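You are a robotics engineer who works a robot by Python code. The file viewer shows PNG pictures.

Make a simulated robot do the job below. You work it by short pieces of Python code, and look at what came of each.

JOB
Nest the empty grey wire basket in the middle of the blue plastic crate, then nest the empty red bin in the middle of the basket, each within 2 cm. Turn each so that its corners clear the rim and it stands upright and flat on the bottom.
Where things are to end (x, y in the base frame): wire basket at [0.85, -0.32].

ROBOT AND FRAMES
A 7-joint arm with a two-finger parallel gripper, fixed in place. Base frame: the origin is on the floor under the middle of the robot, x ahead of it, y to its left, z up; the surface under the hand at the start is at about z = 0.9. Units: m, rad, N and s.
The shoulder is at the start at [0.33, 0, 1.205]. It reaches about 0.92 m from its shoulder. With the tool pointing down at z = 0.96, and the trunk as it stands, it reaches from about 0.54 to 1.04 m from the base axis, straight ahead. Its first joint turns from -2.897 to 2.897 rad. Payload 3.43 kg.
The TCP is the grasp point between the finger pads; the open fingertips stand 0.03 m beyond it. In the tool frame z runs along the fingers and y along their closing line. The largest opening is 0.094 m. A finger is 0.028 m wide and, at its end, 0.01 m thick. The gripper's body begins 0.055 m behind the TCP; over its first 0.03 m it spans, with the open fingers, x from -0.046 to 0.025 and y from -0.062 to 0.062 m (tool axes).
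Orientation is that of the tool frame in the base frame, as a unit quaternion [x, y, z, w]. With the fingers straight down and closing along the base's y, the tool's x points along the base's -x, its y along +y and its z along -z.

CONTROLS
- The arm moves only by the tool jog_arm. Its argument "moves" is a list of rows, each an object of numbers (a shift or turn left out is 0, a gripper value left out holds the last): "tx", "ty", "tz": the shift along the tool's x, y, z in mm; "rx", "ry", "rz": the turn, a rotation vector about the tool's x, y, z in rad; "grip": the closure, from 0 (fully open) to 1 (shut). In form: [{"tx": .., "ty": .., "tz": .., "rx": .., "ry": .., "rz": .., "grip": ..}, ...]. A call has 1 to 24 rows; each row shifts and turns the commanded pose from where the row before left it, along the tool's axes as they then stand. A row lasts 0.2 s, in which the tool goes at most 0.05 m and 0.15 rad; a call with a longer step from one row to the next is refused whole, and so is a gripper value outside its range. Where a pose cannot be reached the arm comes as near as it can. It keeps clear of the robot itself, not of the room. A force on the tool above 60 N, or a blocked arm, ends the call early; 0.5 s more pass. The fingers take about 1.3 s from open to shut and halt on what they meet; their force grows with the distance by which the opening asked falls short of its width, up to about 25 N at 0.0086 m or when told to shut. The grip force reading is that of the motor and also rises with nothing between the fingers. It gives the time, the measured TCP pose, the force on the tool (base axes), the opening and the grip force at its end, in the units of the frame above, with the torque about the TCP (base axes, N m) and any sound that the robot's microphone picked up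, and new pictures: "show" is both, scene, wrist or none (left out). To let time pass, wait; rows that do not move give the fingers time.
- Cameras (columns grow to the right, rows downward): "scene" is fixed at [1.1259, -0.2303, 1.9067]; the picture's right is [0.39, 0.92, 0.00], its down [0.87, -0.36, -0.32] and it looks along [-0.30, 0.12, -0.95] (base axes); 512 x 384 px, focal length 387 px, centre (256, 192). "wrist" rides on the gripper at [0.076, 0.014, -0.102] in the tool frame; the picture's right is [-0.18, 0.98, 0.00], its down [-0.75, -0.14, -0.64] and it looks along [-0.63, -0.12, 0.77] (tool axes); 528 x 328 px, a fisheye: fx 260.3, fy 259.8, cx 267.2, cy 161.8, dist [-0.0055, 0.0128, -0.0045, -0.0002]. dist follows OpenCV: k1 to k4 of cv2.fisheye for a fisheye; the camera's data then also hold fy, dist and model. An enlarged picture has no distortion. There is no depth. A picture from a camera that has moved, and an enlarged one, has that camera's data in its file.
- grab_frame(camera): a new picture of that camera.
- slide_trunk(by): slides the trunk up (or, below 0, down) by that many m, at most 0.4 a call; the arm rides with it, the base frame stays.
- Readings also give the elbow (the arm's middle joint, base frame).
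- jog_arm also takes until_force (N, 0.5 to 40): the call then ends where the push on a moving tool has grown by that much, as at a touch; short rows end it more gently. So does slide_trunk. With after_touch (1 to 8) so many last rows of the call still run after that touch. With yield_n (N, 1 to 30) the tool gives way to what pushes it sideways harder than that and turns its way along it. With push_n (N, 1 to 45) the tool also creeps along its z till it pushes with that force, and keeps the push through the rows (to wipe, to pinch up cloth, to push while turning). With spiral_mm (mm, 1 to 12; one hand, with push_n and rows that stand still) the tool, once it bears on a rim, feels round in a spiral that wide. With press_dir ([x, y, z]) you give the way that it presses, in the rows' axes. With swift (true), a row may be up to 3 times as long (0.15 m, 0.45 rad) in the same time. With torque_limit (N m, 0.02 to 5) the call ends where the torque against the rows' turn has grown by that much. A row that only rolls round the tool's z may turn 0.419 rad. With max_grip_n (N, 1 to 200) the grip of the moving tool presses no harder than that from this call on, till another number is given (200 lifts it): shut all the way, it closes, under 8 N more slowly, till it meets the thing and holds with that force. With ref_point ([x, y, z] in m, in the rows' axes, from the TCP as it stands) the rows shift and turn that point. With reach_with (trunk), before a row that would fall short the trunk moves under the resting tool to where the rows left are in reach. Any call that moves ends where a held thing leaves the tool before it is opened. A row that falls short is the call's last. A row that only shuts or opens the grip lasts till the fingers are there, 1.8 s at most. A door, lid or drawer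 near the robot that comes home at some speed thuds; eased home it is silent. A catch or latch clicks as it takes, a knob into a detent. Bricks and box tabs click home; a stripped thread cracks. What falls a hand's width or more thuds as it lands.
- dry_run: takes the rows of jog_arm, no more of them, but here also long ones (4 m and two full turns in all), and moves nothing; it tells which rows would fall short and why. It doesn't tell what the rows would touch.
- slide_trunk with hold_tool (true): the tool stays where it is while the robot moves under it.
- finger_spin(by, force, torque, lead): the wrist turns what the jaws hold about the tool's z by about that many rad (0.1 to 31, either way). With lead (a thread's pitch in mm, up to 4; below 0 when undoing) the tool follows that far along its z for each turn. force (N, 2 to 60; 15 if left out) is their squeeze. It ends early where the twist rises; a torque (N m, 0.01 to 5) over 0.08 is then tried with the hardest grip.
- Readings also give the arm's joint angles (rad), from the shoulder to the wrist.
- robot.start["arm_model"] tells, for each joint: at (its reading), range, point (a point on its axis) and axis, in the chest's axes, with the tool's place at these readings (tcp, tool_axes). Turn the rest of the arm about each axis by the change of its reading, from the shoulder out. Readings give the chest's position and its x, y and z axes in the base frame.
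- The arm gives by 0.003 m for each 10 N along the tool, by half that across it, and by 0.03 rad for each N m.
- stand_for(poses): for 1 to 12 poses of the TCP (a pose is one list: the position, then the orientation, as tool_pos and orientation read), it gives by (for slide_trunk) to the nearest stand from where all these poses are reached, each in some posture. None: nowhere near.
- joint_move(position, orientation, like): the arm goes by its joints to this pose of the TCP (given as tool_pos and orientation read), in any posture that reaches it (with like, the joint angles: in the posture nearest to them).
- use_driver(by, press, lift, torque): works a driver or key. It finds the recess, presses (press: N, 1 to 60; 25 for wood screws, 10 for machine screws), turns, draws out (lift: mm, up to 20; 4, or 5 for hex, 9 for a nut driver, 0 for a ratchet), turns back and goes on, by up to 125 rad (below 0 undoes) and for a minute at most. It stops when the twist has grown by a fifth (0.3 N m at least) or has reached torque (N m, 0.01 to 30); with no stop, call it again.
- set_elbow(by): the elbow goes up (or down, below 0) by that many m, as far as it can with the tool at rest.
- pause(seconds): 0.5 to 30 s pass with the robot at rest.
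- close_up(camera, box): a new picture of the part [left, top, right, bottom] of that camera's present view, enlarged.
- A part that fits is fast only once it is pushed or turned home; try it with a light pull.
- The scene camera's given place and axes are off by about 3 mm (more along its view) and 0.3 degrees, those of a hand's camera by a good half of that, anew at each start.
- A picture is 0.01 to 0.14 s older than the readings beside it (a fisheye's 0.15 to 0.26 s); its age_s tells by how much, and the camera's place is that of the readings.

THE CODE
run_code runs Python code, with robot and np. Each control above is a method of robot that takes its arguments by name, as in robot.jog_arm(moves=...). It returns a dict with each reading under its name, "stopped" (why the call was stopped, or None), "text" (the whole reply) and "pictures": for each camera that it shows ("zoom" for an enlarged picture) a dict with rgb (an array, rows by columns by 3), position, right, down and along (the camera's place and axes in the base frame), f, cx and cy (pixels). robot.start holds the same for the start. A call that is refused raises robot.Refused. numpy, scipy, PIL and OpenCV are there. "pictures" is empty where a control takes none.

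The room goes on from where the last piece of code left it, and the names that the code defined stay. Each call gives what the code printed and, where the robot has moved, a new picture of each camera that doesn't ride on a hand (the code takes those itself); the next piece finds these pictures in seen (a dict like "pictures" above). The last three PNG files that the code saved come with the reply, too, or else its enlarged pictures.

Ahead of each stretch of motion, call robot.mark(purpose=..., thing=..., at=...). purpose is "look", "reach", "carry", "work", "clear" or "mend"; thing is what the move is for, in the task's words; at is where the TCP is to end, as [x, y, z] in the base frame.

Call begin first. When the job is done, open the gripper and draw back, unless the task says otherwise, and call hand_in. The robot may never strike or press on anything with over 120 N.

Request:
begin()

```text
The code runs in /workdir/runs/start0.
t: 0.0
tool_pos: [0.6474, 0.1028, 1.2394]
orientation: [0.0, 1.0, -0.001, -0.001]
ft_force: [-0.7, 0.4, 0.3]
moment: [0.01, 0.01, 0.01]
finger_gap: 0.0942
grip_force: 0.2
joint angles: [0.728, 1.874, -1.1, 1.943, -1.098, 1.869, -1.782]
elbow: [0.6126, -0.2068, 1.3315]
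trunk travel left (down, up): [-0.4, 0.21]
chest position: [0.33, 0.0005, 1.2043]
chest axes: [[1.0, 0.0004, -0.0002], [-0.0004, 1.0, 0.0], [0.0002, 0.0, 1.0]]
at 0 s; pictures: scene
```

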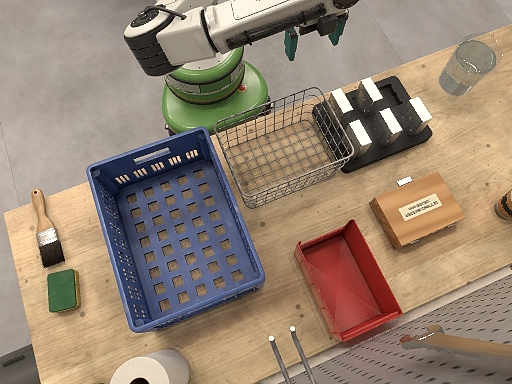

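```python
import numpy as np, cv2
from PIL import Image
print(robot.start.keys())
print(robot.start['text'])
print(robot.start['arm_model'])
sc=robot.start['pictures']['scene']
print({k:v for k,v in sc.items() if k!='rgb'})
Z={}
for n,b in dict(basket=[200,75,370,215],crate=[70,115,290,345],bin=[280,205,420,355]).items():
    r=robot.close_up(camera='scene',box=b)
    Z[n]=r['pictures']['zoom']
    print(n,Z[n]['rgb'].shape,{k:v for k,v in Z[n].items() if k!='rgb'})
    Image.fromarray(Z[n]['rgb']).save(f'z_{n}.png')
```

```text
dict_keys(['stopped', 'text', 't', 'tool_pos', 'orientation', 'ft_force', 'moment', 'finger_gap', 'grip_force', 'joint angles', 'elbow', 'trunk travel left (down, up)', 'chest position', 'chest axes', 'pictures', 'arm_model'])
t: 0.0
tool_pos: [0.6474, 0.1028, 1.2394]
orientation: [0.0, 1.0, -0.001, -0.001]
ft_force: [-0.7, 0.4, 0.3]
moment: [0.01, 0.01, 0.01]
finger_gap: 0.0942
grip_force: 0.2
joint angles: [0.728, 1.874, -1.1, 1.943, -1.098, 1.869, -1.782]
elbow: [0.6126, -0.2068, 1.3315]
trunk travel left (down, up): [-0.4, 0.21]
chest position: [0.33, 0.0005, 1.2043]
chest axes: [[1.0, 0.0004, -0.0002], [-0.0004, 1.0, 0.0], [0.0002, 0.0, 1.0]]
{'at': [0.72693, 1.87501, -1.10008, 1.94168, -1.09711, 1.86925, -1.78146], 'range': [[-2.86234, 2.86234], [-1.15192, 2.16421], [-2.56563, 2.56563], [0.03491, 2.56563], [-2.86234, 2.86234], [-2.00713, 2.00713], [-3.00197, 3.00197]], 'point': [[-0.0003, 0.0, 0.1003], [-0.0002, 0.0, 0.0003], [0.0791, -0.0706, 0.0336], [0.2826, -0.2069, 0.1277], [0.3352, -0.1204, 0.1751], [0.3165, 0.1022, 0.241], [0.3165, 0.1022, 0.171]], 'axis': [[0.0002, 0.0, -1.0], [-0.6646, -0.7472, -0.0001], [0.7128, -0.6341, 0.2997], [-0.5011, -0.1614, 0.8502], [0.199, 0.9346, 0.2947], [-0.9781, 0.2083, -0.0004], [0.0005, 0.0006, -1.0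]], 'slides': [False, False, False, False, False, False, False], 'tcp': [0.3166, 0.1023, 0.036], 'tool_axes': [[-1.0, -0.0009, -0.0005], [-0.0009, 1.0, 0.0006], [0.0005, 0.0006, -1.0]]}
{'position': array([ 1.1259, -0.2303,  1.9067]), 'right': array([0.385 , 0.9229, 0.    ]), 'down': array([ 0.8732, -0.3643, -0.3238]), 'along': array([-0.2989,  0.1247, -0.9461]), 'f': 386.9, 'cx': 256.0, 'cy': 192.0, 'age_s': 0.103}
basket (384, 512, 3) {'position': array([ 1.1259, -0.2303,  1.9067]), 'right': array([0.385 , 0.9229, 0.    ]), 'down': array([ 0.8732, -0.3643, -0.3238]), 'along': array([-0.2989,  0.1247, -0.9461]), 'f': 1061.3, 'cx': 176.5, 'cy': 320.9, 'age_s': 0.103}
crate (384, 512, 3) {'position': array([ 1.1259, -0.2303,  1.9067]), 'right': array([0.385 , 0.9229, 0.    ]), 'down': array([ 0.8732, -0.3643, -0.3238]), 'along': array([-0.2989,  0.1247, -0.9461]), 'f': 646.0, 'cx': 382.9, 'cy': 128.6, 'age_s': 0.103}
bin (384, 512, 3) {'position': array([ 1.1259, -0.2303,  1.9067]), 'right': array([0.385 , 0.9229, 0.    ]), 'down': array([ 0.8732, -0.3643, -0.3238]), 'along': array([-0.2989,  0.1247, -0.9461]), 'f': 990.5, 'cx': 15.4, 'cy': -33.3, 'age_s': 0.103}
at 0 s; pictures: z_basket.png, z_crate.png, z_bin.png
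```

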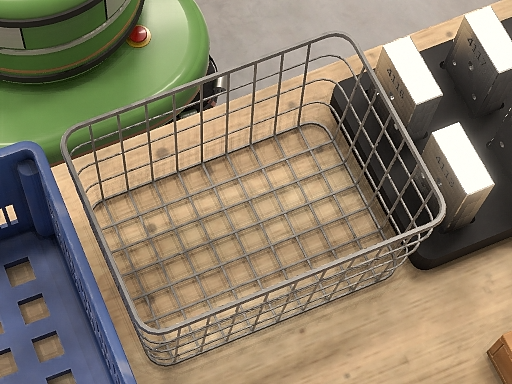

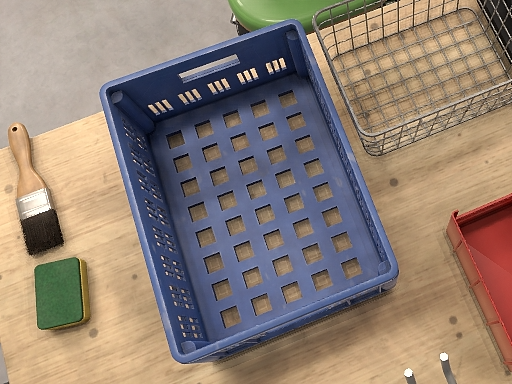

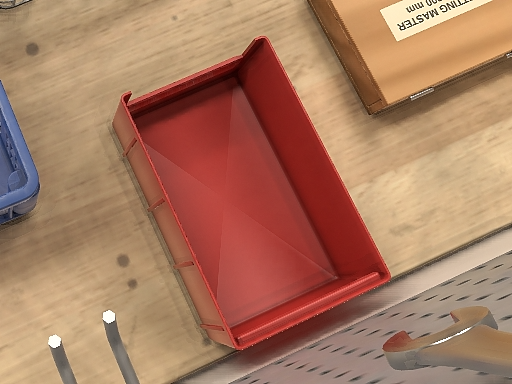

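```python
r=robot.grab_frame(camera='wrist')
W0=r['pictures']['wrist']
print({k:v for k,v in W0.items() if k!='rgb'})
Image.fromarray(W0['rgb']).resize((1056,656),Image.LANCZOS).save('w0.png')
S0=robot.grab_frame(camera='scene')['pictures']['scene']
Image.fromarray(S0['rgb']).resize((1280,960),Image.LANCZOS).save('s0.png')
def ray(c,u,v):
    if 'dist' in c and c.get('dist') is not None:
        K=np.array([[c['f'],0,c['cx']],[0,c.get('fy',c['f']),c['cy']],[0,0,1.]])
        p=cv2.fisheye.undistortPoints(np.array([[[u,v]]],float),K,np.array(c['dist'],float))[0,0]
        x,y=p
    else:
        x=(u-c['cx'])/c['f'];y=(v-c['cy'])/c['f']
    d=x*np.array(c['right'])+y*np.array(c['down'])+np.array(c['along'])
    return np.array(c['position']),d/np.linalg.norm(d)
def onz(c,u,v,z):
    o,d=ray(c,u,v); return o+d*(z-o[2])/d[2]
def proj(c,P):
    P=np.atleast_2d(P)-np.array(c['position'])
    X=np.stack([P@np.array(c['right']),P@np.array(c['down']),P@np.array(c['along'])],1)
    if 'dist' in c and c.get('dist') is not None:
        r=np.hypot(X[:,0],X[:,1]); th=np.arctan2(r,X[:,2]); k=c['dist']
        td=th*(1+k[0]*th**2+k[1]*th**4+k[2]*th**6+k[3]*th**8)
        s=td/np.maximum(r,1e-9)
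        return np.stack([c['f']*X[:,0]*s+c['cx'],c.get('fy',c['f'])*X[:,1]*s+c['cy']],1)
    return np.stack([c['f']*X[:,0]/X[:,2]+c['cx'],c['f']*X[:,1]/X[:,2]+c['cy']],1)
```

```text
{'position': array([0.5713, 0.1182, 1.3425]), 'right': array([1.829e-01, 9.831e-01, 3.000e-04]), 'down': array([ 0.7546, -0.1406,  0.6409]), 'along': array([ 0.6302, -0.1169, -0.7676]), 'f': 260.3, 'cx': 267.2, 'cy': 161.8, 'fy': 259.8, 'dist': array([-0.0055,  0.0128, -0.0045, -0.0002]), 'model': 'fisheye', 'age_s': 0.225}
at 0 s; pictures: w0.png, s0.png
```

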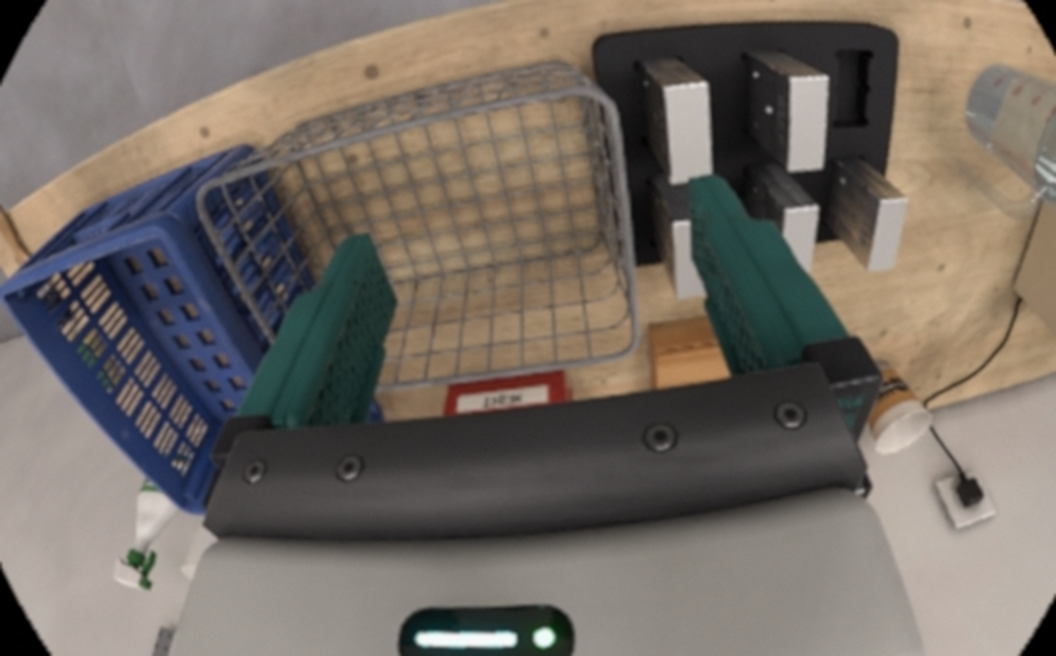

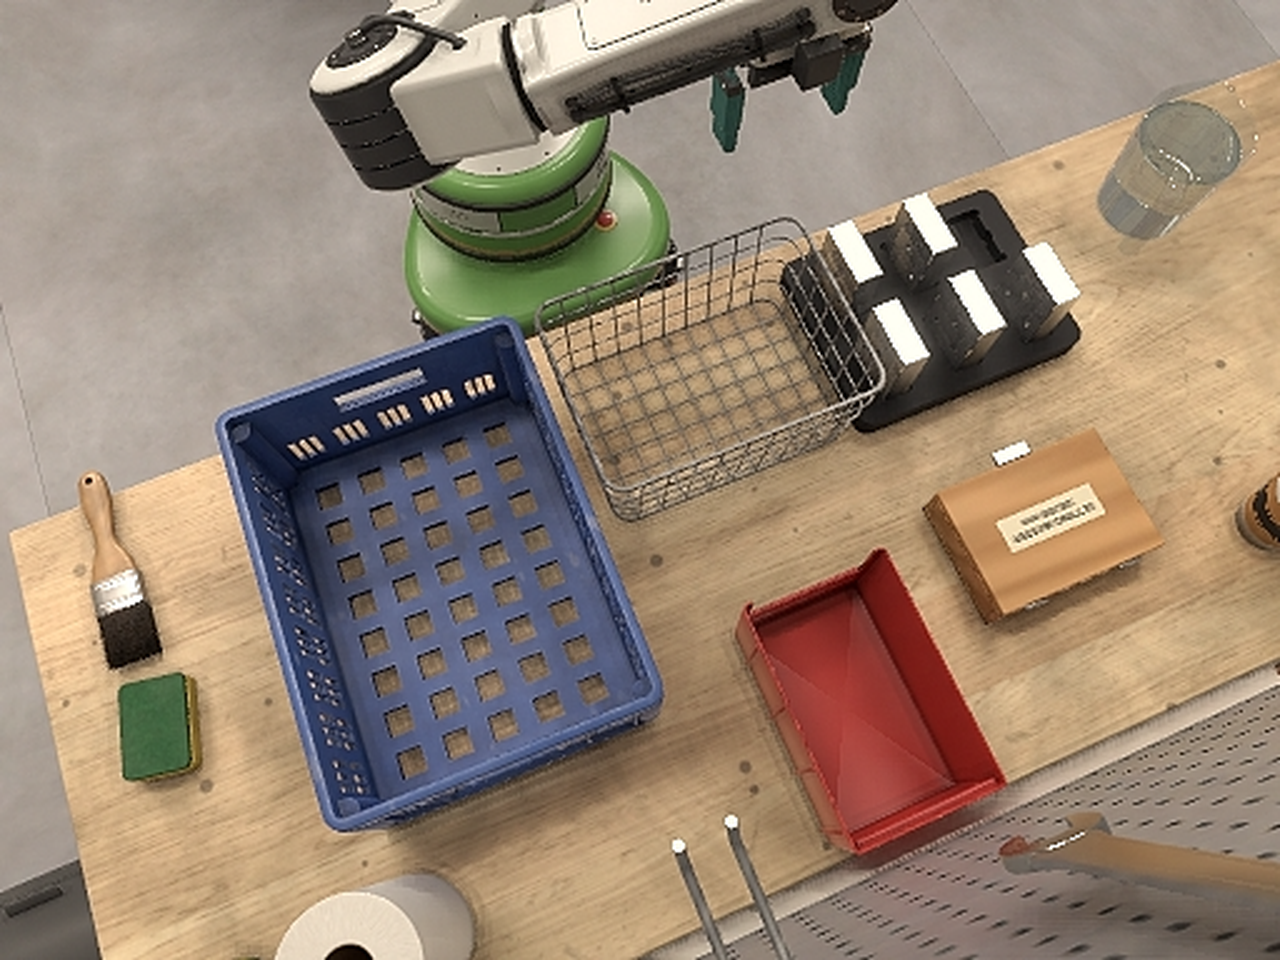

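```python
def mosaic(cam='scene',x0=64,y0=48,nx=4,ny=4,w=96,h=72):
    # scale 512/96
    s=512/w
    out=np.zeros((384*ny,512*nx,3),np.uint8); c0=None
    for j in range(ny):
        for i in range(nx):
            b=[x0+i*w,y0+j*h,x0+(i+1)*w,y0+(j+1)*h]
            p=robot.close_up(camera=cam,box=b)['pictures']['zoom']
            if c0 is None: c0=dict(p)
            out[j*384:(j+1)*384,i*512:(i+1)*512]=p['rgb']
    c0['rgb']=out
    return c0
M0=mosaic(y0=72)
print({k:v for k,v in M0.items() if k!='rgb'})
def crop(c,box,name,s=1):
    im=Image.fromarray(c['rgb']).crop(box)
    if s!=1: im=im.resize((int(im.width*s),int(im.height*s)),Image.LANCZOS)
    im.save(name)
crop(M0,(750,0,1650,800),'a.png')
crop(M0,(80,250,1180,1450),'b.png')
crop(M0,(1150,700,1900,1536),'c.png')
```

```text
{'position': array([ 1.1259, -0.2303,  1.9067]), 'right': array([0.385 , 0.9229, 0.    ]), 'down': array([ 0.8732, -0.3643, -0.3238]), 'along': array([-0.2989,  0.1247, -0.9461]), 'f': 2063.6, 'cx': 1024.0, 'cy': 640.0, 'age_s': 0.103}
at 0 s; pictures: a.png, b.png, c.png
```

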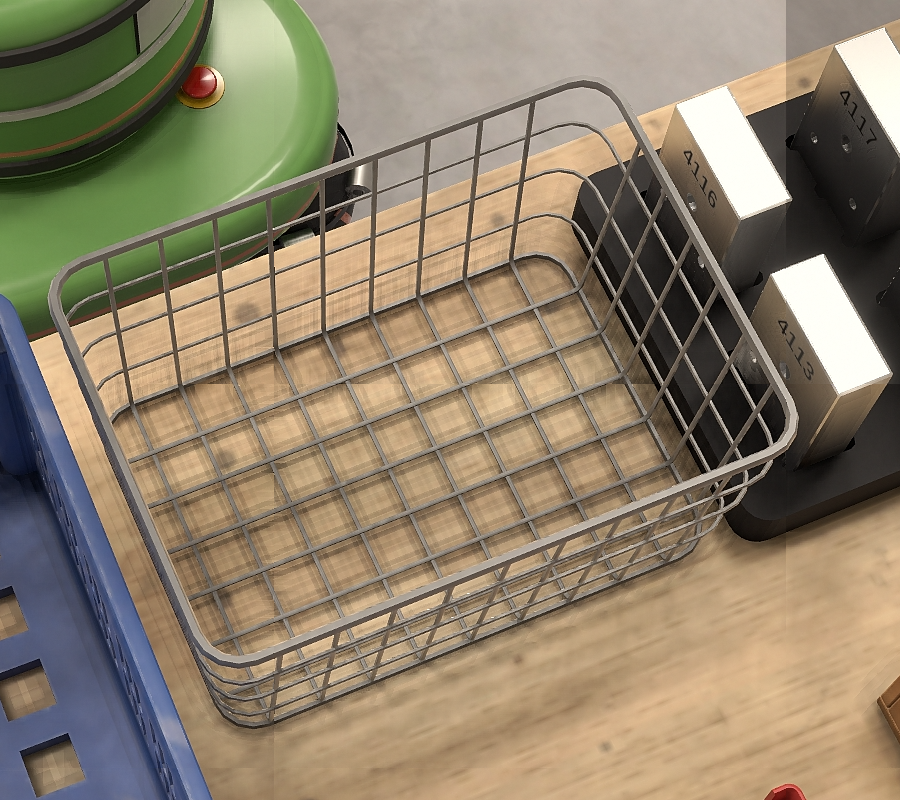

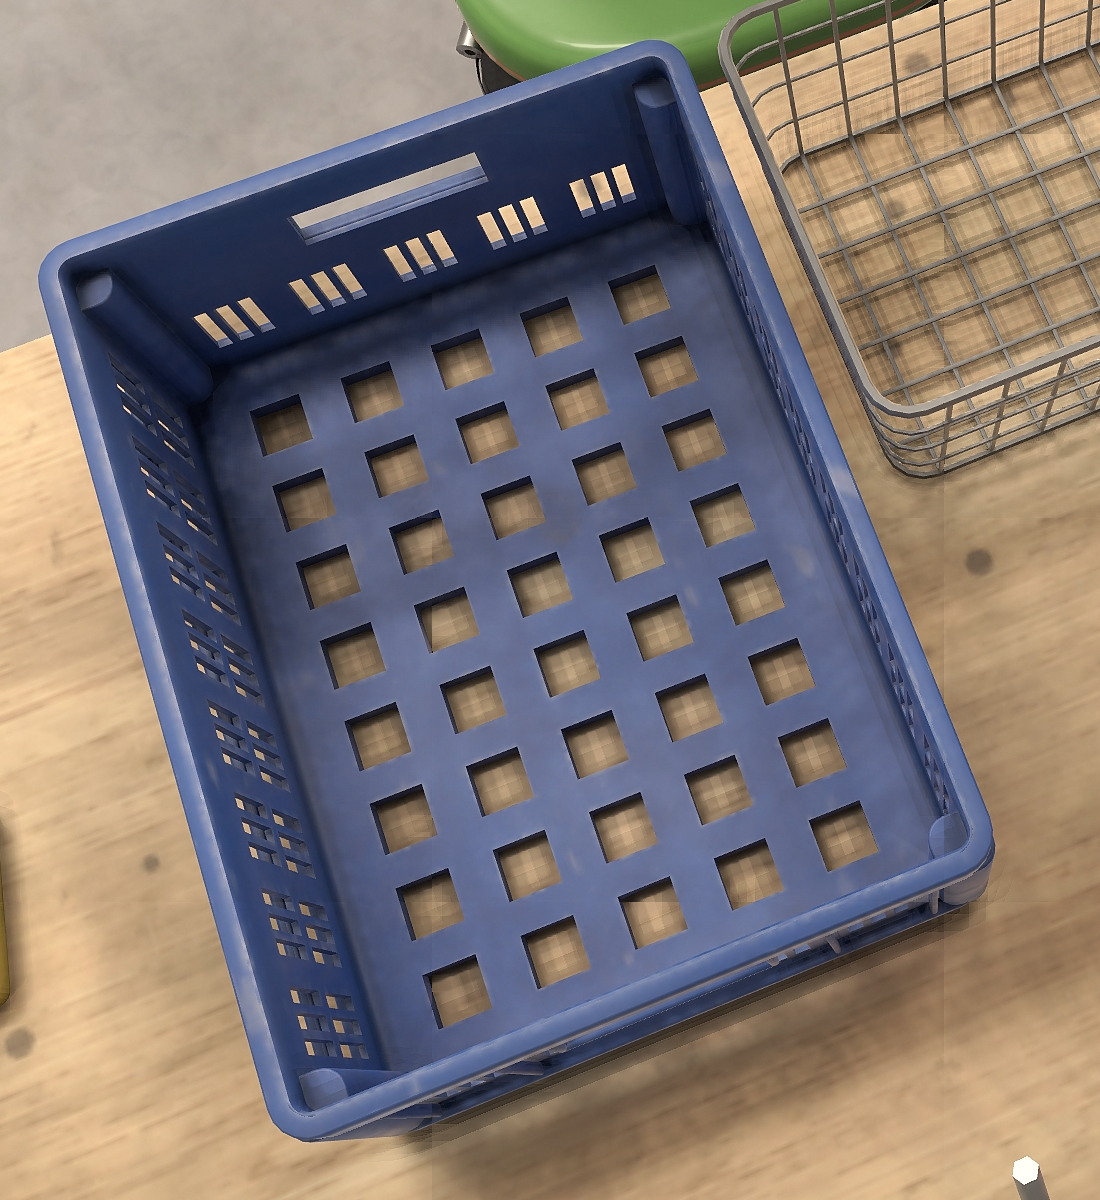

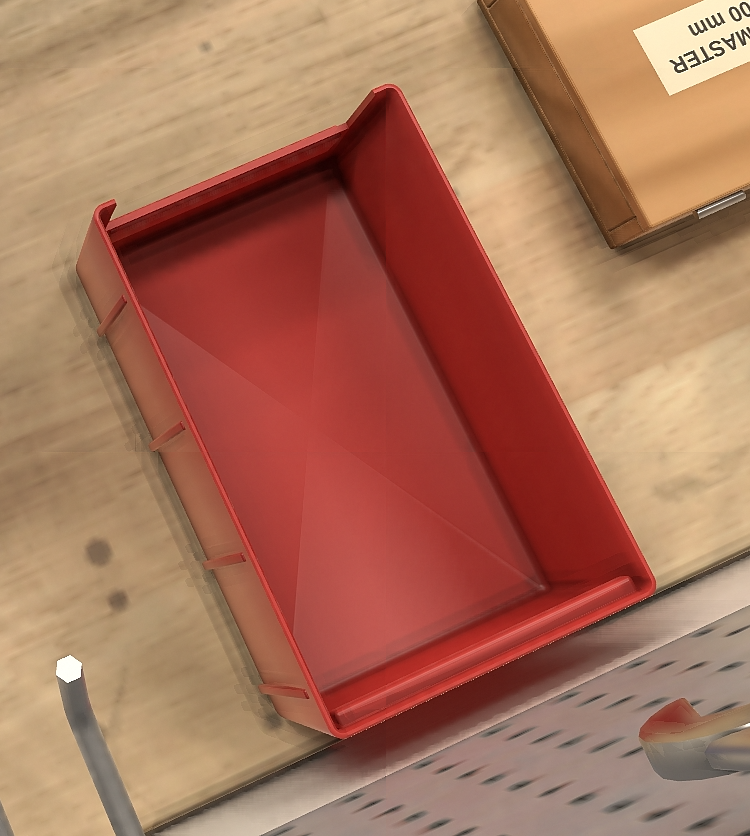

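```python
WZ={}
for n,b in dict(a=[90,20,330,200],b=[0,60,200,270]).items():
    p=robot.close_up(camera='wrist',box=b)['pictures']['zoom']; WZ[n]=p
    print(p['rgb'].shape,{k:v for k,v in p.items() if k!='rgb'})
    Image.fromarray(p['rgb']).resize((p['rgb'].shape[1]*2,p['rgb'].shape[0]*2),Image.LANCZOS).save(f'w_{n}.png')
```

```text
(528, 528, 3) {'position': array([0.5713, 0.1182, 1.3425]), 'right': array([1.829e-01, 9.831e-01, 3.000e-04]), 'down': array([ 0.7546, -0.1406,  0.6409]), 'along': array([ 0.6302, -0.1169, -0.7676]), 'f': 439.1, 'cx': 407.1, 'cy': 388.3, 'age_s': 0.225}
(528, 528, 3) {'position': array([0.5713, 0.1182, 1.3425]), 'right': array([1.829e-01, 9.831e-01, 3.000e-04]), 'down': array([ 0.7546, -0.1406,  0.6409]), 'along': array([ 0.6302, -0.1169, -0.7676]), 'f': 335.7, 'cx': 616.5, 'cy': 254.8, 'age_s': 0.225}
at 0 s; pictures: w_a.png, w_b.png
```

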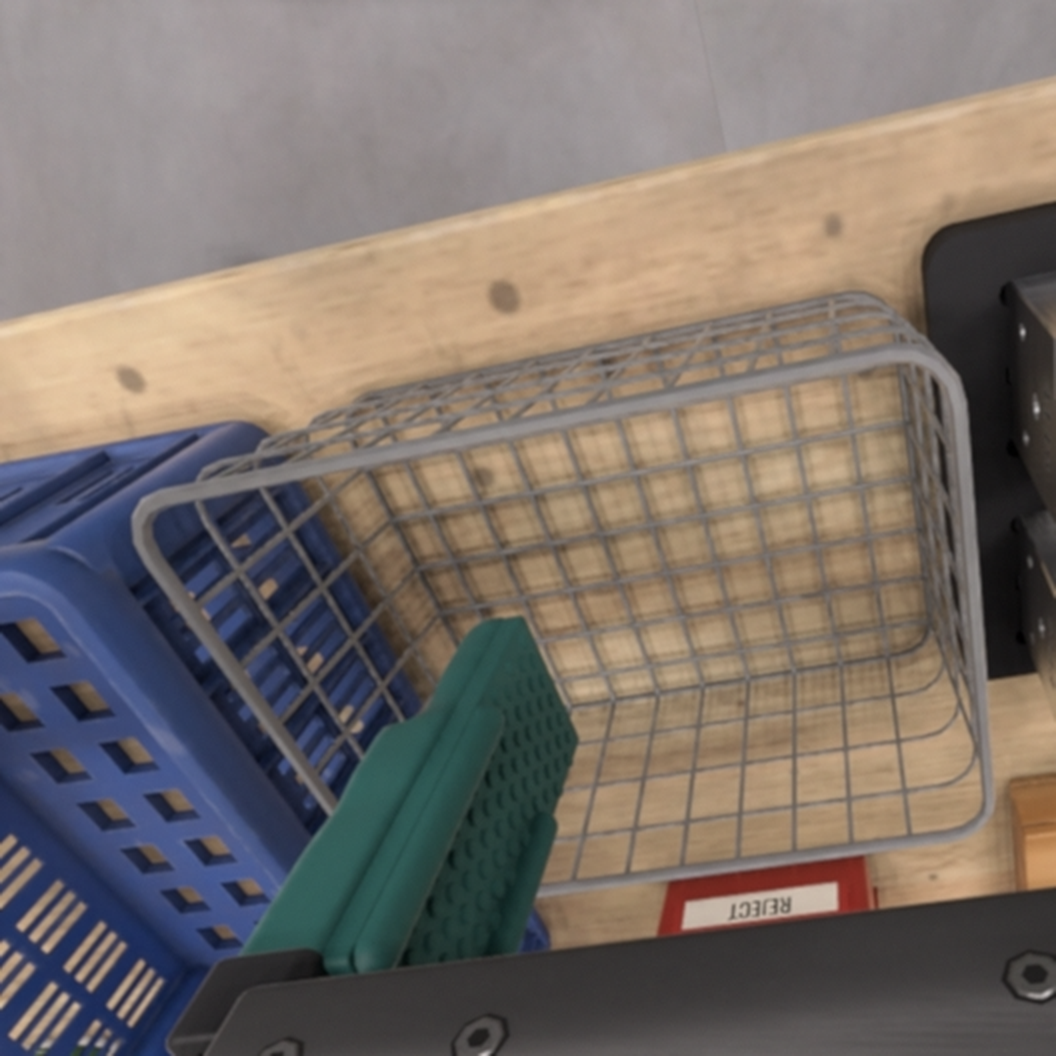

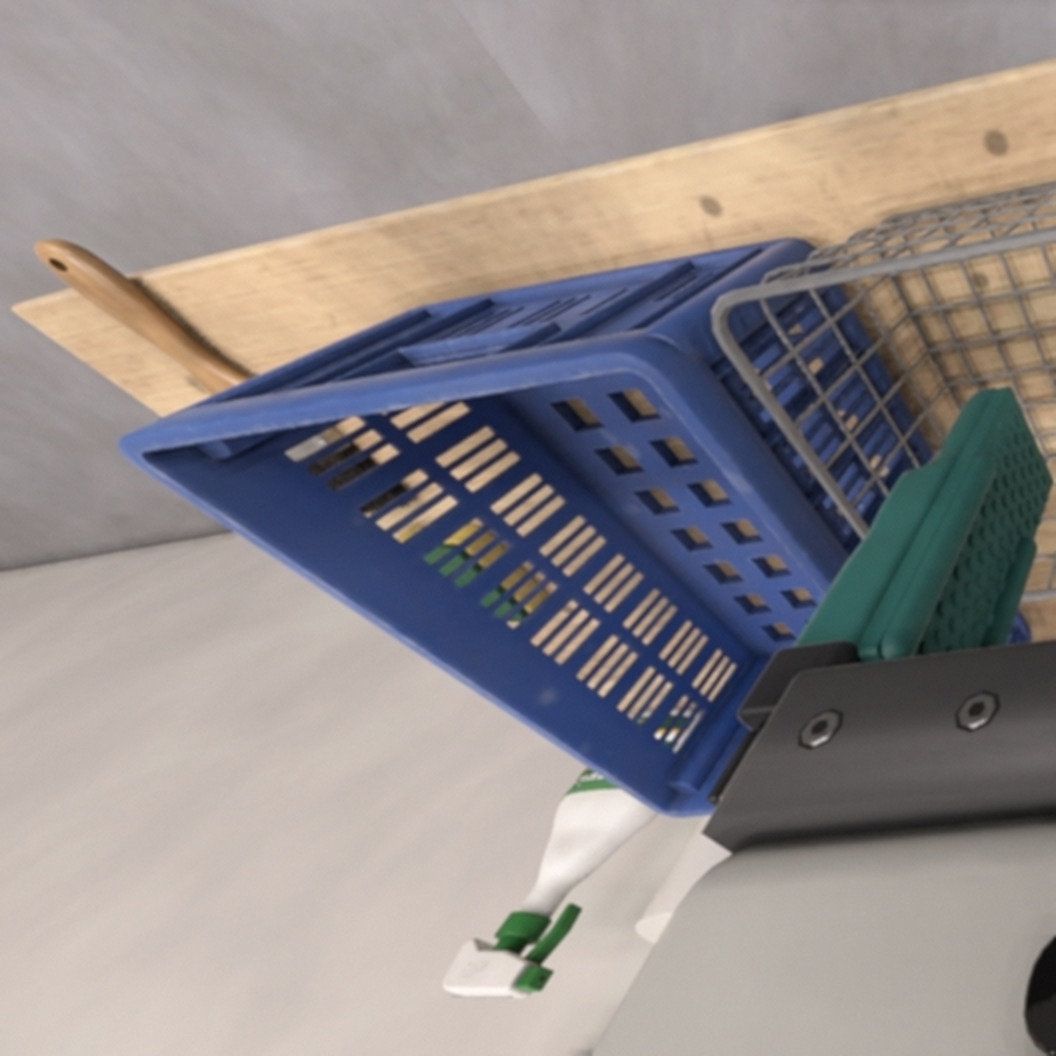

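```python
from scipy.optimize import least_squares
def tri(obs):
    A=np.zeros((3,3));b=np.zeros(3);R=[]
    for c,u,v in obs:
        o,d=ray(c,u,v);M=np.eye(3)-np.outer(d,d);A+=M;b+=M@o;R.append((o,M))
    P=np.linalg.solve(A,b)
    return P,[round(1000*np.linalg.norm(M@(P-o)),1) for o,M in R]
wa=lambda u,v:(WZ['a'],u/2,v/2); wb=lambda u,v:(WZ['b'],u/2,v/2)
sa=lambda u,v:(M0,u+750,v); sb=lambda u,v:(M0,u+80,v+250); sc_=lambda u,v:(M0,u+1150,v+700)
print('knot1',tri([wa(504,297),sa(247,312)]))
print('knot2',tri([wa(833,225),sa(498,219)]))
print('knot3',tri([wa(483,478),sa(227,457)]))
print('knot4',tri([wa(740,704),sa(518,660)]))
print('knot5',tri([wa(933,877),sc_(455,191)]))
# rectangle fit: edges: 0:-x',1:+y',2:+x',3:-y'
def fit_rect(edges,p0,fixz=None):
    def res(p):
        cx,cy,th,a,b,z=p
        if fixz is not None: z=fixz
        ex=np.array([np.cos(th),np.sin(th)]);ey=np.array([-np.sin(th),np.cos(th)])
        r=[]
        for k,l in edges.items():
            for c,u,v in l:
                P=onz(c,u,v,z)[:2]-[cx,cy]
                r.append([P@ex+a/2,P@ey-b/2,P@ex-a/2,P@ey+b/2][k])
        if fixz is not None: r.append(p[5]-fixz)
        return np.array(r)
    s=least_squares(res,p0)
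    return s.x,np.round(1000*s.fun,1)
E={0:[sa(105,251),sa(270,194),sa(430,136),sa(535,96),wa(265,477),wa(560,418),wa(790,373)],
   1:[sa(643,143),sa(700,248),sa(770,375),wa(960,450),wa(970,560),wa(982,730)],
   2:[sa(715,474),sa(500,562),sa(285,651),wa(910,840),wa(740,864),wa(580,886)],
   3:[sa(185,615),sa(120,465),sa(66,335),wa(190,610),wa(260,708),wa(320,795)]}
pb,r=fit_rect(E,[0.7,0,0,0.2,0.27,1.0]);print(pb,r)
```

```text
knot1 (array([ 0.63027804, -0.03679836,  0.90137019]), [np.float64(2.6), np.float64(2.6)])
knot2 (array([0.63033983, 0.1132583 , 0.90253073]), [np.float64(2.4), np.float64(2.4)])
knot3 (array([ 0.70595841, -0.07986012,  0.90275496]), [np.float64(2.2), np.float64(2.2)])
knot4 (array([0.86729596, 0.01532243, 0.9013207 ]), [np.float64(1.9), np.float64(1.9)])
knot5 (array([1.04026299, 0.11731705, 0.90268895]), [np.float64(1.0), np.float64(1.0)])
[ 7.53658037e-01 -6.84204986e-04 -1.24495567e-03  2.12981294e-01
  2.92281846e-01  1.04664313e+00] [-2.2 -0.6 -0.5 -1.4  1.7  1.5  1.5 -1.9 -2.  -1.7  1.7  2.2  1.7 -2.5
 -1.1  0.8  0.   1.1  1.7 -1.9 -2.3 -1.7  2.5  2.3  1.1]
at 0 s; pictures: none, as the robot has not moved
```

```python
# crate floor holes (top surface corners), far corner of holes
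print('hole',tri([wb(553,403),sb(250,410)]),tri([wb(612,392),sb(341,377)]))
E={0:[sb(100,227),sb(350,138),sb(600,51),wb(200,415),wb(400,372),wb(570,347)],
   1:[sb(705,100),sb(850,470),sb(975,790)],
   2:[sb(940,888),sb(650,1005),sb(360,1122)],
   3:[sb(45,310),sb(150,700),sb(255,1075),wb(170,492),wb(400,640),wb(620,785)]}
pc,r=fit_rect(E,[0.85,-0.32,0,0.4,0.3,1.05]);print('crate outer',pc,r)
for z in (0.905,0.91):
  for uv in [(250,410),(656,265),(878,848),(436,1028)]:
    print(z,uv,onz(*sb(*uv),z))
# bin
for z in (0.98,0.99,1.0):
  print(z,[np.round(onz(*sc_(*uv),z),3) for uv in [(92,208),(397,80),(659,594),(337,742)]])
print([np.round(onz(*sc_(*uv),0.902),3) for uv in [(75,270),(280,718),(545,590),(337,168)]])
Mb=mosaic(x0=224,y0=240,nx=3,ny=2)
crop(Mb,(0,0,1536,768),'a.png')
Mc=mosaic(x0=32,y0=240,nx=3,ny=2)
crop(Mc,(0,0,1536,768),'b.png')
Md=mosaic(x0=96,y0=0,nx=3,ny=2)
crop(Md,(0,0,1536,768),'c.png')
```

```text
hole (array([ 0.71310369, -0.41200946,  0.93567238]), [np.float64(18.5), np.float64(18.5)]) (array([ 0.71321895, -0.36515081,  0.93481856]), [np.float64(18.7), np.float64(18.7)])
crate outer [ 0.84936448 -0.31994019 -0.01387814  0.40228555  0.30044956  1.06576028] [-0.6 -1.3 -1.   2.4 -0.9  1.4  1.6 -0.1 -1.6  0.7 -0.  -0.7  0.3 -1.
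 -0.7 -2.6  1.2  2.8]
0.905 (250, 410) [ 0.68277773 -0.42996401  0.905     ]
0.905 (656, 265) [ 0.68745447 -0.21087623  0.905     ]
0.905 (878, 848) [ 1.01036254 -0.21619957  0.905     ]
0.905 (436, 1028) [ 1.00745276 -0.43627005  0.905     ]
0.91 (250, 410) [ 0.68498958 -0.42896739  0.91      ]
0.91 (656, 265) [ 0.68964298 -0.21097319  0.91      ]
0.91 (878, 848) [ 1.01093925 -0.21626995  0.91      ]
0.91 (436, 1028) [ 1.00804399 -0.43524195  0.91      ]
0.98 [array([ 0.99 , -0.066,  0.98 ]), array([0.99 , 0.089, 0.98 ]), array([1.236, 0.088, 0.98 ]), array([ 1.236, -0.066,  0.98 ])]
0.99 [array([ 0.992, -0.068,  0.99 ]), array([0.991, 0.086, 0.99 ]), array([1.235, 0.085, 0.99 ]), array([ 1.234, -0.068,  0.99 ])]
1.0 [array([ 0.993, -0.07 ,  1.   ]), array([0.993, 0.082, 1.   ]), array([1.233, 0.081, 1.   ]), array([ 1.233, -0.069,  1.   ])]
[array([ 1.003, -0.073,  0.902]), array([ 1.226, -0.071,  0.902]), array([1.223, 0.067, 0.902]), array([1.007, 0.068, 0.902])]
at 0 s; pictures: a.png, b.png, c.png
```

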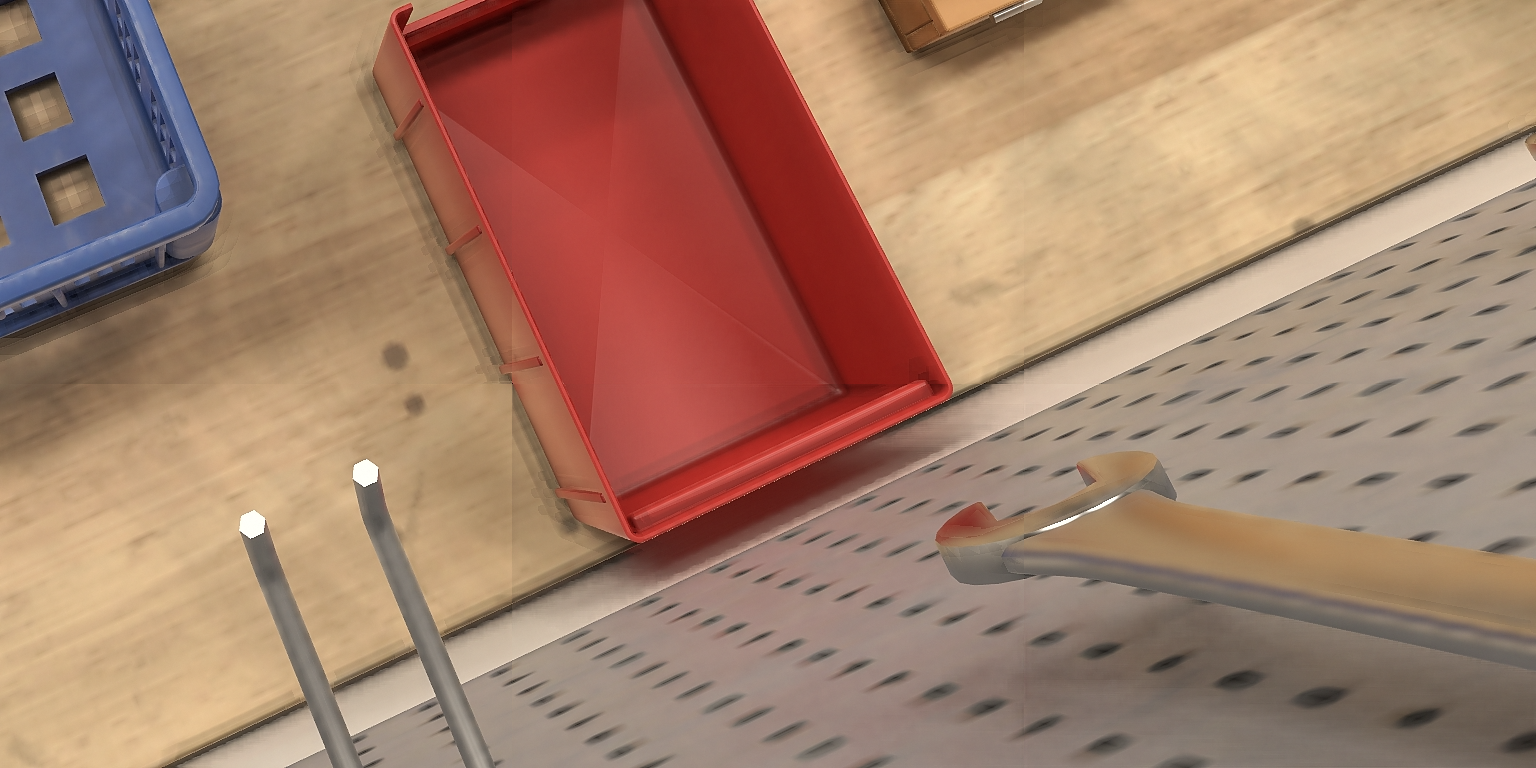

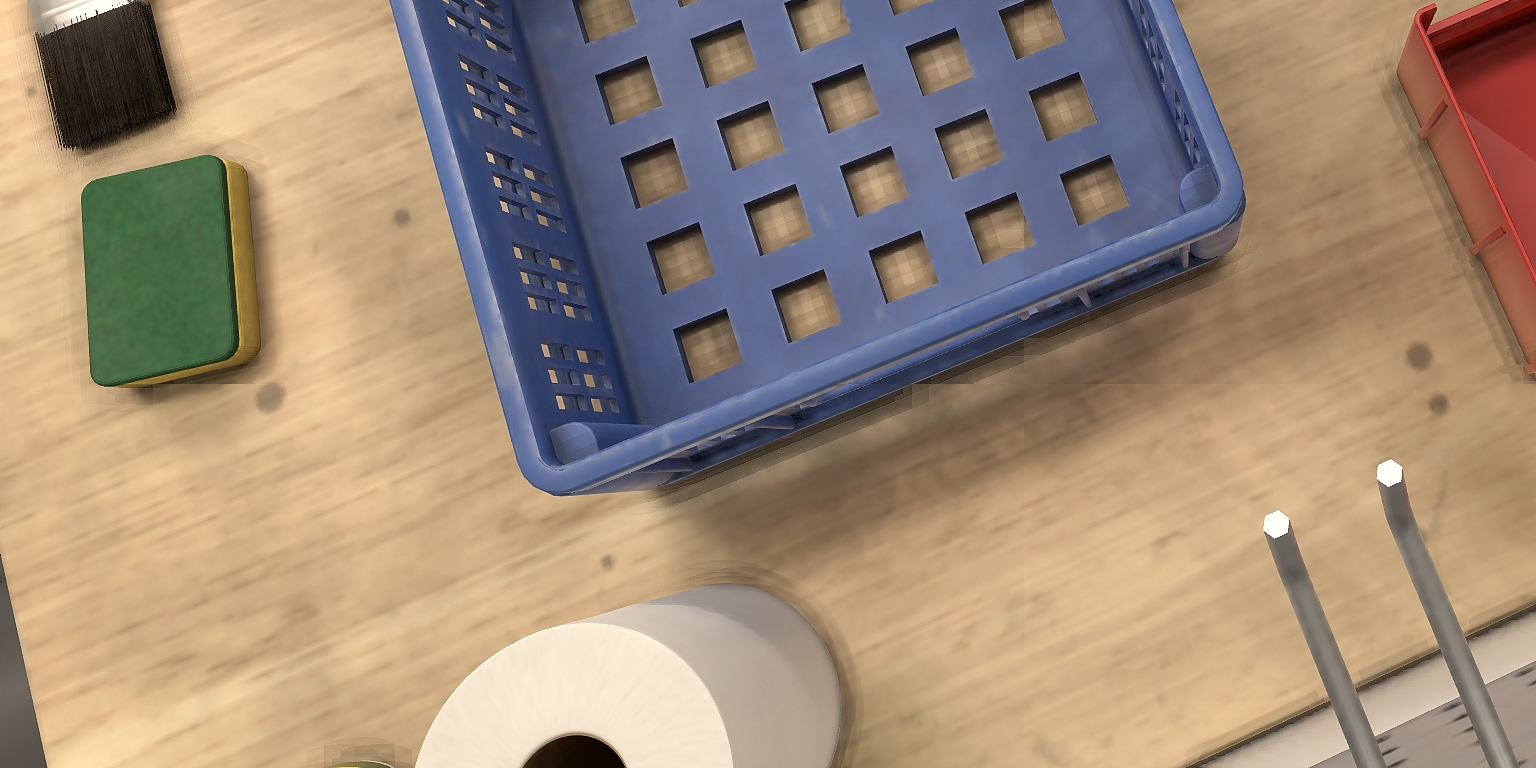

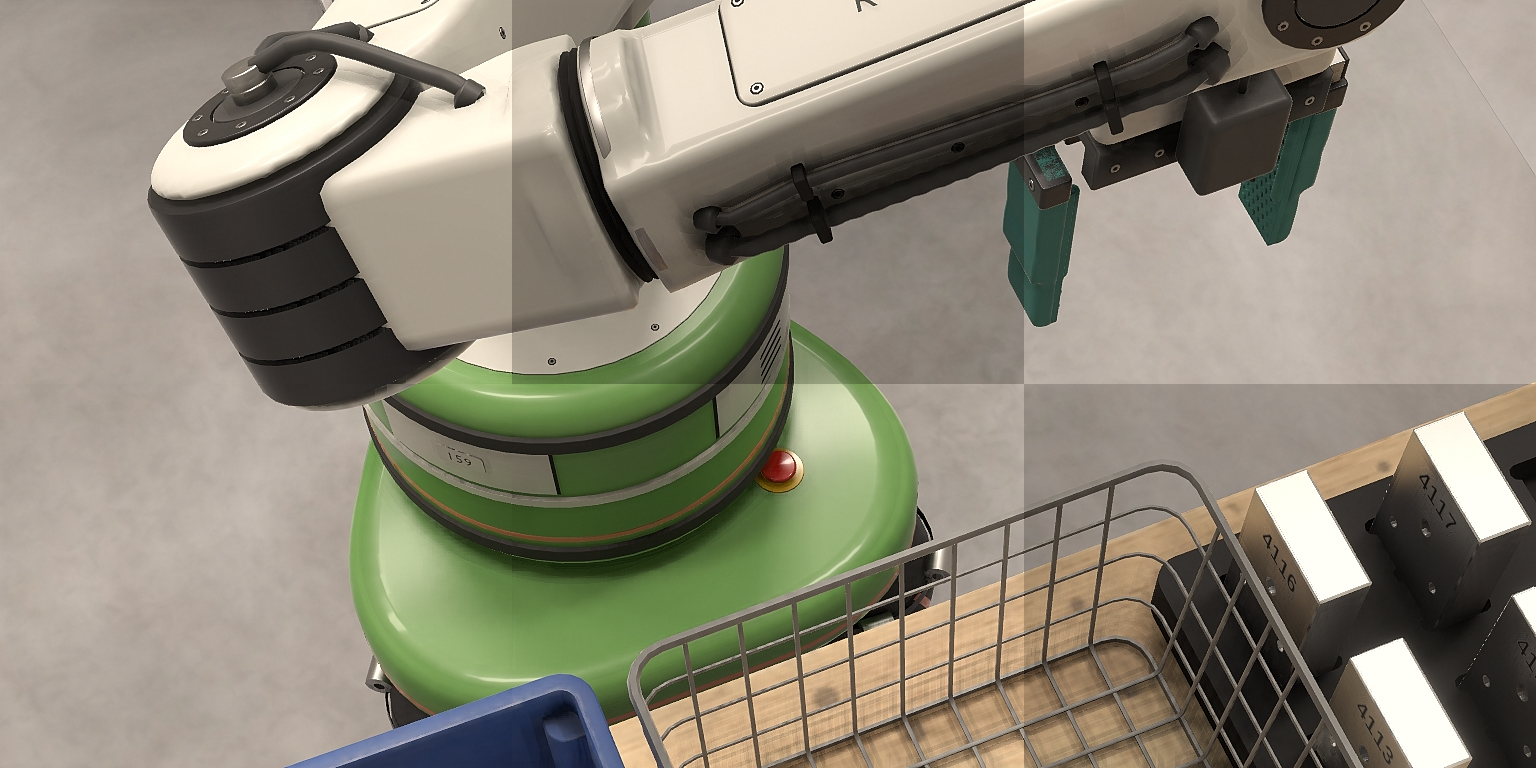

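```python
from scipy.spatial.transform import Rotation as Rot
def adj(c,p):
    R=Rot.from_rotvec(p[3:6]).as_matrix(); d=dict(c)
    d['position']=np.array(c['position'])+p[:3]
    for k in('right','down','along'): d[k]=R@np.array(c[k])
    return d
pairs=[(wa(504,297),sa(247,312),1),(wa(833,225),sa(498,219),1),(wa(483,478),sa(227,457),1),(wa(740,704),sa(518,660),1),(wa(933,877),sc_(455,191),1),
       (wb(14,308),(S0,10/2.5,532/2.5),1),
       # basket wires at the rim
       (wa(788,378),sa(534,100),0),(wa(909,838),sa(713,477),0)]
pairs=pairs[:6]
Eb={0:[sa(105,251),sa(270,194),sa(430,136),sa(535,96),wa(265,477),wa(560,418),wa(790,373)],
   1:[sa(643,143),sa(700,248),sa(770,375),wa(960,450),wa(970,560),wa(982,730)],
   2:[sa(715,474),sa(500,562),sa(285,651),wa(910,840),wa(740,864),wa(580,886)],
   3:[sa(185,615),sa(120,465),sa(66,335),wa(190,610),wa(260,708),wa(320,795)]}
Ec=E
def isS(c): return abs(c['position'][2]-1.9067)<0.02
def rect_res(edges,p,ps,pw):
    cx,cy,th,a,b,z=p
    ex=np.array([np.cos(th),np.sin(th)]);ey=np.array([-np.sin(th),np.cos(th)]);r=[]
    for k,l in edges.items():
        for c,u,v in l:
            P=onz(adj(c,ps if isS(c) else pw),u,v,z)[:2]-[cx,cy]
            r.append([P@ex+a/2,P@ey-b/2,P@ex-a/2,P@ey+b/2][k])
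    return np.array(r)
def res(x):
    ps,pw,zt,b=x[:6],x[6:12],x[12],x[13:19]
    r=[ps[:3]/0.003,ps[3:]/0.005,pw[:3]/0.0017,pw[3:]/0.003,[(zt-0.9)/0.003]]
    for i,(w,s,_) in enumerate(pairs):
        d=onz(adj(w[0],pw),w[1],w[2],zt)-onz(adj(s[0],ps),s[1],s[2],zt)
        r.append(d[:2]/(0.001 if i<4 else 0.004))
    r.append(rect_res(Eb,b,ps,pw)/0.0008)
    return np.concatenate(r)
s=least_squares(res,np.r_[np.zeros(12),0.9,pb])
PS,PW=s.x[:6],s.x[6:12]
np.set_printoptions(precision=4,suppress=True,linewidth=160)
print(PS,PW,s.x[12],s.x[13:]);print(np.round(s.fun,1))
pb=s.x[13:]
def fitr(edges,p0,fixz=None):
    def f(p):
        q=p.copy()
        if fixz is not None:q[5]=fixz
        return np.r_[rect_res(edges,q,PS,PW),(p[5]-fixz) if fixz else 0]
    s=least_squares(f,np.array(p0,float));return s.x,np.round(s.fun*1000,1)
print('crate',*fitr(Ec,pc))
Ebb={0:[sa(135,403),sa(325,333),sa(512,260)],1:[sa(582,291),sa(625,375),sa(672,463)],2:[sa(275,719),sa(470,641),sa(665,563),wa(580,708),wa(750,679),wa(890,657)],3:[wa(370,478),wa(415,567),wa(440,613)]}
print('basket bottom',*fitr(Ebb,pb,0.903))
Ebin={0:[sc_(103,203),sc_(382,86)],1:[sc_(410,105),sc_(530,345),sc_(652,578)],2:[sc_(640,602),sc_(500,668),sc_(352,737)],3:[sc_(98,228),sc_(210,478),sc_(326,727)]}
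for z in(1.0,1.015,1.025):print('bin top',*fitr(Ebin,[1.11,0,0,.23,.15,z],z))
print([onz(adj(M0,PS),u+1150,v+700,0.902) for u,v in [(77,270),(180,500),(280,718),(548,590),(440,378),(337,168),(325,690)]])
```

```text
[ 0.0005  0.0002 -0.0004  0.0025 -0.0023 -0.0012] [-0.0002 -0.0001  0.     -0.0004  0.0006  0.0001] 0.9003405395619881 [0.7552 0.0005 0.0015 0.2131 0.293  1.0456]
[ 0.2  0.1 -0.1  0.5 -0.5 -0.2 -0.1 -0.   0.  -0.1  0.2  0.   0.1  0.2  0.  -0.3  0.2  0.8 -1.3 -1.  -0.3 -0.1 -0.5 -0.1  1.2 -1.7  0.5  0.9 -0.  -0.  -0.1
  0.3 -0.1 -0.5 -0.4  0.3  0.8 -0.  -1.6 -0.2  1.7 -0.9  0.2  0.8 -0.2 -0.4  0.7  0.8  0.4 -1.2]
crate [ 0.8514 -0.3175 -0.0135  0.4031  0.3006  1.0666] [ 1.4  0.8  1.1  0.3 -3.  -0.7  1.9 -0.1 -1.8  0.9 -0.  -0.9  1.7 -0.1 -0.1 -3.8  0.2  2.   0. ]
basket bottom [0.7554 0.0015 0.0033 0.1911 0.2723 0.903 ] [-0.4  0.8 -0.4  0.3 -0.3 -0.  -0.1  0.3  0.7  0.4 -0.8 -0.5  0.3 -0.4  0.1  0. ]
bin top [ 1.116   0.0078 -0.001   0.2408  0.1532  1.    ] [ 0.1 -0.1  0.7 -0.8  0.1 -0.4  0.1  0.3  0.2 -0.6  0.4  0. ]
bin top [ 1.1162  0.0038 -0.001   0.2368  0.1507  1.015 ] [ 0.1 -0.1  0.7 -0.7  0.1 -0.4  0.1  0.3  0.2 -0.6  0.4  0. ]
bin top [ 1.1163  0.0012 -0.001   0.2341  0.149   1.025 ] [ 0.1 -0.1  0.7 -0.7  0.1 -0.4  0.1  0.3  0.2 -0.6  0.4  0. ]
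[array([ 1.0067, -0.0691,  0.902 ]), array([ 1.1242, -0.0695,  0.902 ]), array([ 1.2286, -0.0687,  0.902 ]), array([1.2268, 0.071 , 0.902 ]), array([1.1212, 0.0701, 0.902 ]), array([1.0103, 0.0709, 0.902 ]), array([ 1.2258, -0.0444,  0.902 ])]
at 0 s; pictures: none, as the robot has not moved
```

```python
from scipy.spatial.transform import Slerp
from scipy.interpolate import CubicSpline, PchipInterpolator
Ein={0:[sb(110,250),sb(350,160),sb(600,73)],1:[sb(683,110),sb(820,470),sb(950,790)],2:[sb(920,862),sb(650,975),sb(360,1090)],3:[sb(70,310),sb(175,700),sb(285,1075)]}
print('crate inner',*fitr(Ein,pc,1.068))
R0=Rot.from_quat([0,1,0,0])
def ori(yaw=0,roll=0,pitch=0):
    # yaw about base z, then lean about tool x (roll) and tool y (pitch)
    return Rot.from_euler('z',yaw)*R0*Rot.from_rotvec([0,pitch,0])*Rot.from_rotvec([roll,0,0])
def rows_from(p,R,poses,grips=None):
    rows=[]
    for i,(q,Q) in enumerate(poses):
        t=R.inv().apply(np.array(q)-p)*1000; w=(R.inv()*Q).as_rotvec()
        row=dict(tx=float(t[0]),ty=float(t[1]),tz=float(t[2]),rx=float(w[0]),ry=float(w[1]),rz=float(w[2]))
        if grips is not None and grips[i] is not None: row['grip']=float(grips[i])
        rows.append(row); p=np.array(q);R=Q
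    return rows
def ease(n,a=0.25):
    t=(np.arange(n*50)+.5)/(n*50)
    v=np.minimum(1,np.minimum(t,1-t)/a); v=np.sin(v*np.pi/2)**2+0.03
    s=np.cumsum(v)/v.sum(); return s[49::50]
def sstep(s,a,b):
    x=np.clip((s-a)/(b-a),0,1);return x*x*(3-2*x)
def bez(P,s):
    P=[np.array(p,float) for p in P]
    while len(P)>1: P=[(1-s)*a+s*b for a,b in zip(P[:-1],P[1:])]
    return P[0]
def chk(rows):
    return max(np.linalg.norm([r['tx'],r['ty'],r['tz']]) for r in rows),max(np.linalg.norm([r['rx'],r['ry'],r['rz']]) for r in rows)
def slerp(A,B,s): return A*Rot.from_rotvec(s*(A.inv()*B).as_rotvec())
cur=(np.array(robot.start['tool_pos']),Rot.from_quat(robot.start['orientation']))
for rr in (0.105,-0.105): print(rr,ori(-np.pi/2,rr).as_matrix())
Rg=ori(-np.pi/2+0.002,0.105)
rim=np.array([0.8617,0.001,1.0456])
zt=Rg.apply([0,0,1]); print(zt)
Pg=rim+0.022*zt; Ppre=rim-0.06*zt
ss=ease(15,0.2)
poses=[(bez([cur[0],[0.80,0.03,1.24],Ppre-0.06*zt,Ppre],s),slerp(cur[1],Rg,s)) for s in ss]
rows1=rows_from(*cur,poses,[0.5]*len(poses));print(chk(rows1))
print(robot.dry_run(moves=rows1)['text'])
Rp=ori(-0.0135,0.105)
allp=[(Ppre,Rg),(Pg,Rg),(Pg+[0,0,.2],Rg),([0.85,-0.215,1.225],Rp),([0.85,-0.215,1.03],Rp),([0.85,-0.215,1.15],Rp)]
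for pit,x in((-0.35,1.085),(-0.42,1.10)):
    Rb=ori(0,0,pit);print(Rb.apply([0,0,1]))
    d=robot.dry_run(moves=rows_from(*cur,allp+[([x,-0.072,1.10],Rb),([x,-0.072,1.02],Rb),([x-0.03,-0.072,1.22],Rb)]))
    print(d['text'])
```

```text
crate inner [ 0.8523 -0.3173 -0.016   0.3788  0.2788  1.068 ] [ 1.8 -1.  -0.8  1.2 -1.2 -0.1 -0.4  0.7 -0.4  0.8 -1.2  0.4  0. ]
0.105 [[-0.      0.9945 -0.1048]
 [ 1.      0.     -0.    ]
 [ 0.     -0.1048 -0.9945]]
-0.105 [[-0.      0.9945  0.1048]
 [ 1.      0.      0.    ]
 [ 0.      0.1048 -0.9945]]
[-0.1048 -0.0002 -0.9945]
(np.float64(34.92316982017801), np.float64(0.12999904818524374))
every row is in reach
[ 0.3429  0.     -0.9394]
would fall short: row 7, 8, 9 (row 7: joint 7 at its end (1 is at the shoulder); short by 0.055 m and 0.07 rad; another posture of the arm reaches the last pose; with reach_with the robot looks for a place from which the rows are in reach)
[ 0.4078  0.     -0.9131]
would fall short: row 7, 8, 9 (row 7: joint 7 at its end (1 is at the shoulder); short by 0.057 m and 0.087 rad; another posture of the arm reaches the last pose; with reach_with the robot looks for a place from which the rows are in reach)
at 0 s; pictures: scene
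```

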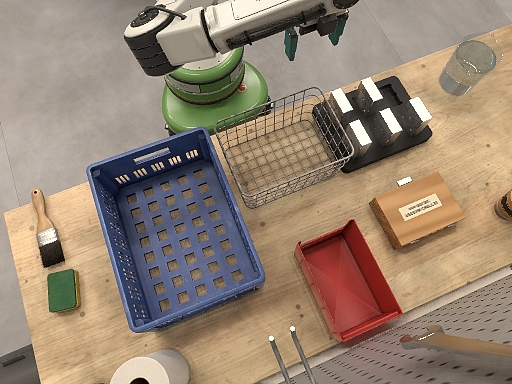

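```python
Rg=ori(-np.pi/2+0.002,-0.105)
rim=np.array([0.6487,0.001,1.0456])
zt=Rg.apply([0,0,1]); print(zt)
Pg=rim+0.022*zt; Ppre=rim-0.06*zt
Rp=ori(-np.pi-0.0135,-0.105);print(Rp.apply([0,0,1]))
allp=[(Ppre,Rg),(Pg,Rg),(Pg+[0,0,.2],Rg),([0.85,-0.215,1.225],Rp),([0.85,-0.215,1.03],Rp),([0.85,-0.215,1.15],Rp)]
for pit,x,y in((0.3,1.08,-0.072),(0.35,1.09,-0.072),(0.35,1.10,-0.072),(0.42,1.11,-0.072),(0.35,1.09,0.074)):
    Rb=ori(-np.pi,0,pit);print(pit,x,y,Rb.apply([0,0,1]))
    d=robot.dry_run(moves=rows_from(*cur,allp+[([x-0.02,y,1.09],Rb),([x,y,1.02],Rb),([x-0.02,y,1.15],Rb),([x-0.1,y-0.1,1.23],Rb),([x-0.266,y-0.32,1.23],Rb),([x-0.266,y-0.32,1.03],Rb)]))
    print(d['text'])
print(d.keys())
```

```text
[ 0.1048  0.0002 -0.9945]
[-0.0014 -0.1048 -0.9945]
0.3 1.08 -0.072 [ 0.2955  0.     -0.9553]
every row is in reach
0.35 1.09 -0.072 [ 0.3429  0.     -0.9394]
every row is in reach
0.35 1.1 -0.072 [ 0.3429  0.     -0.9394]
every row is in reach
0.42 1.11 -0.072 [ 0.4078  0.     -0.9131]
every row is in reach
0.35 1.09 0.074 [ 0.3429  0.     -0.9394]
every row is in reach
dict_keys(['stopped', 'text', 'every row is in reach', 'pictures'])
at 0 s; pictures: scene
```

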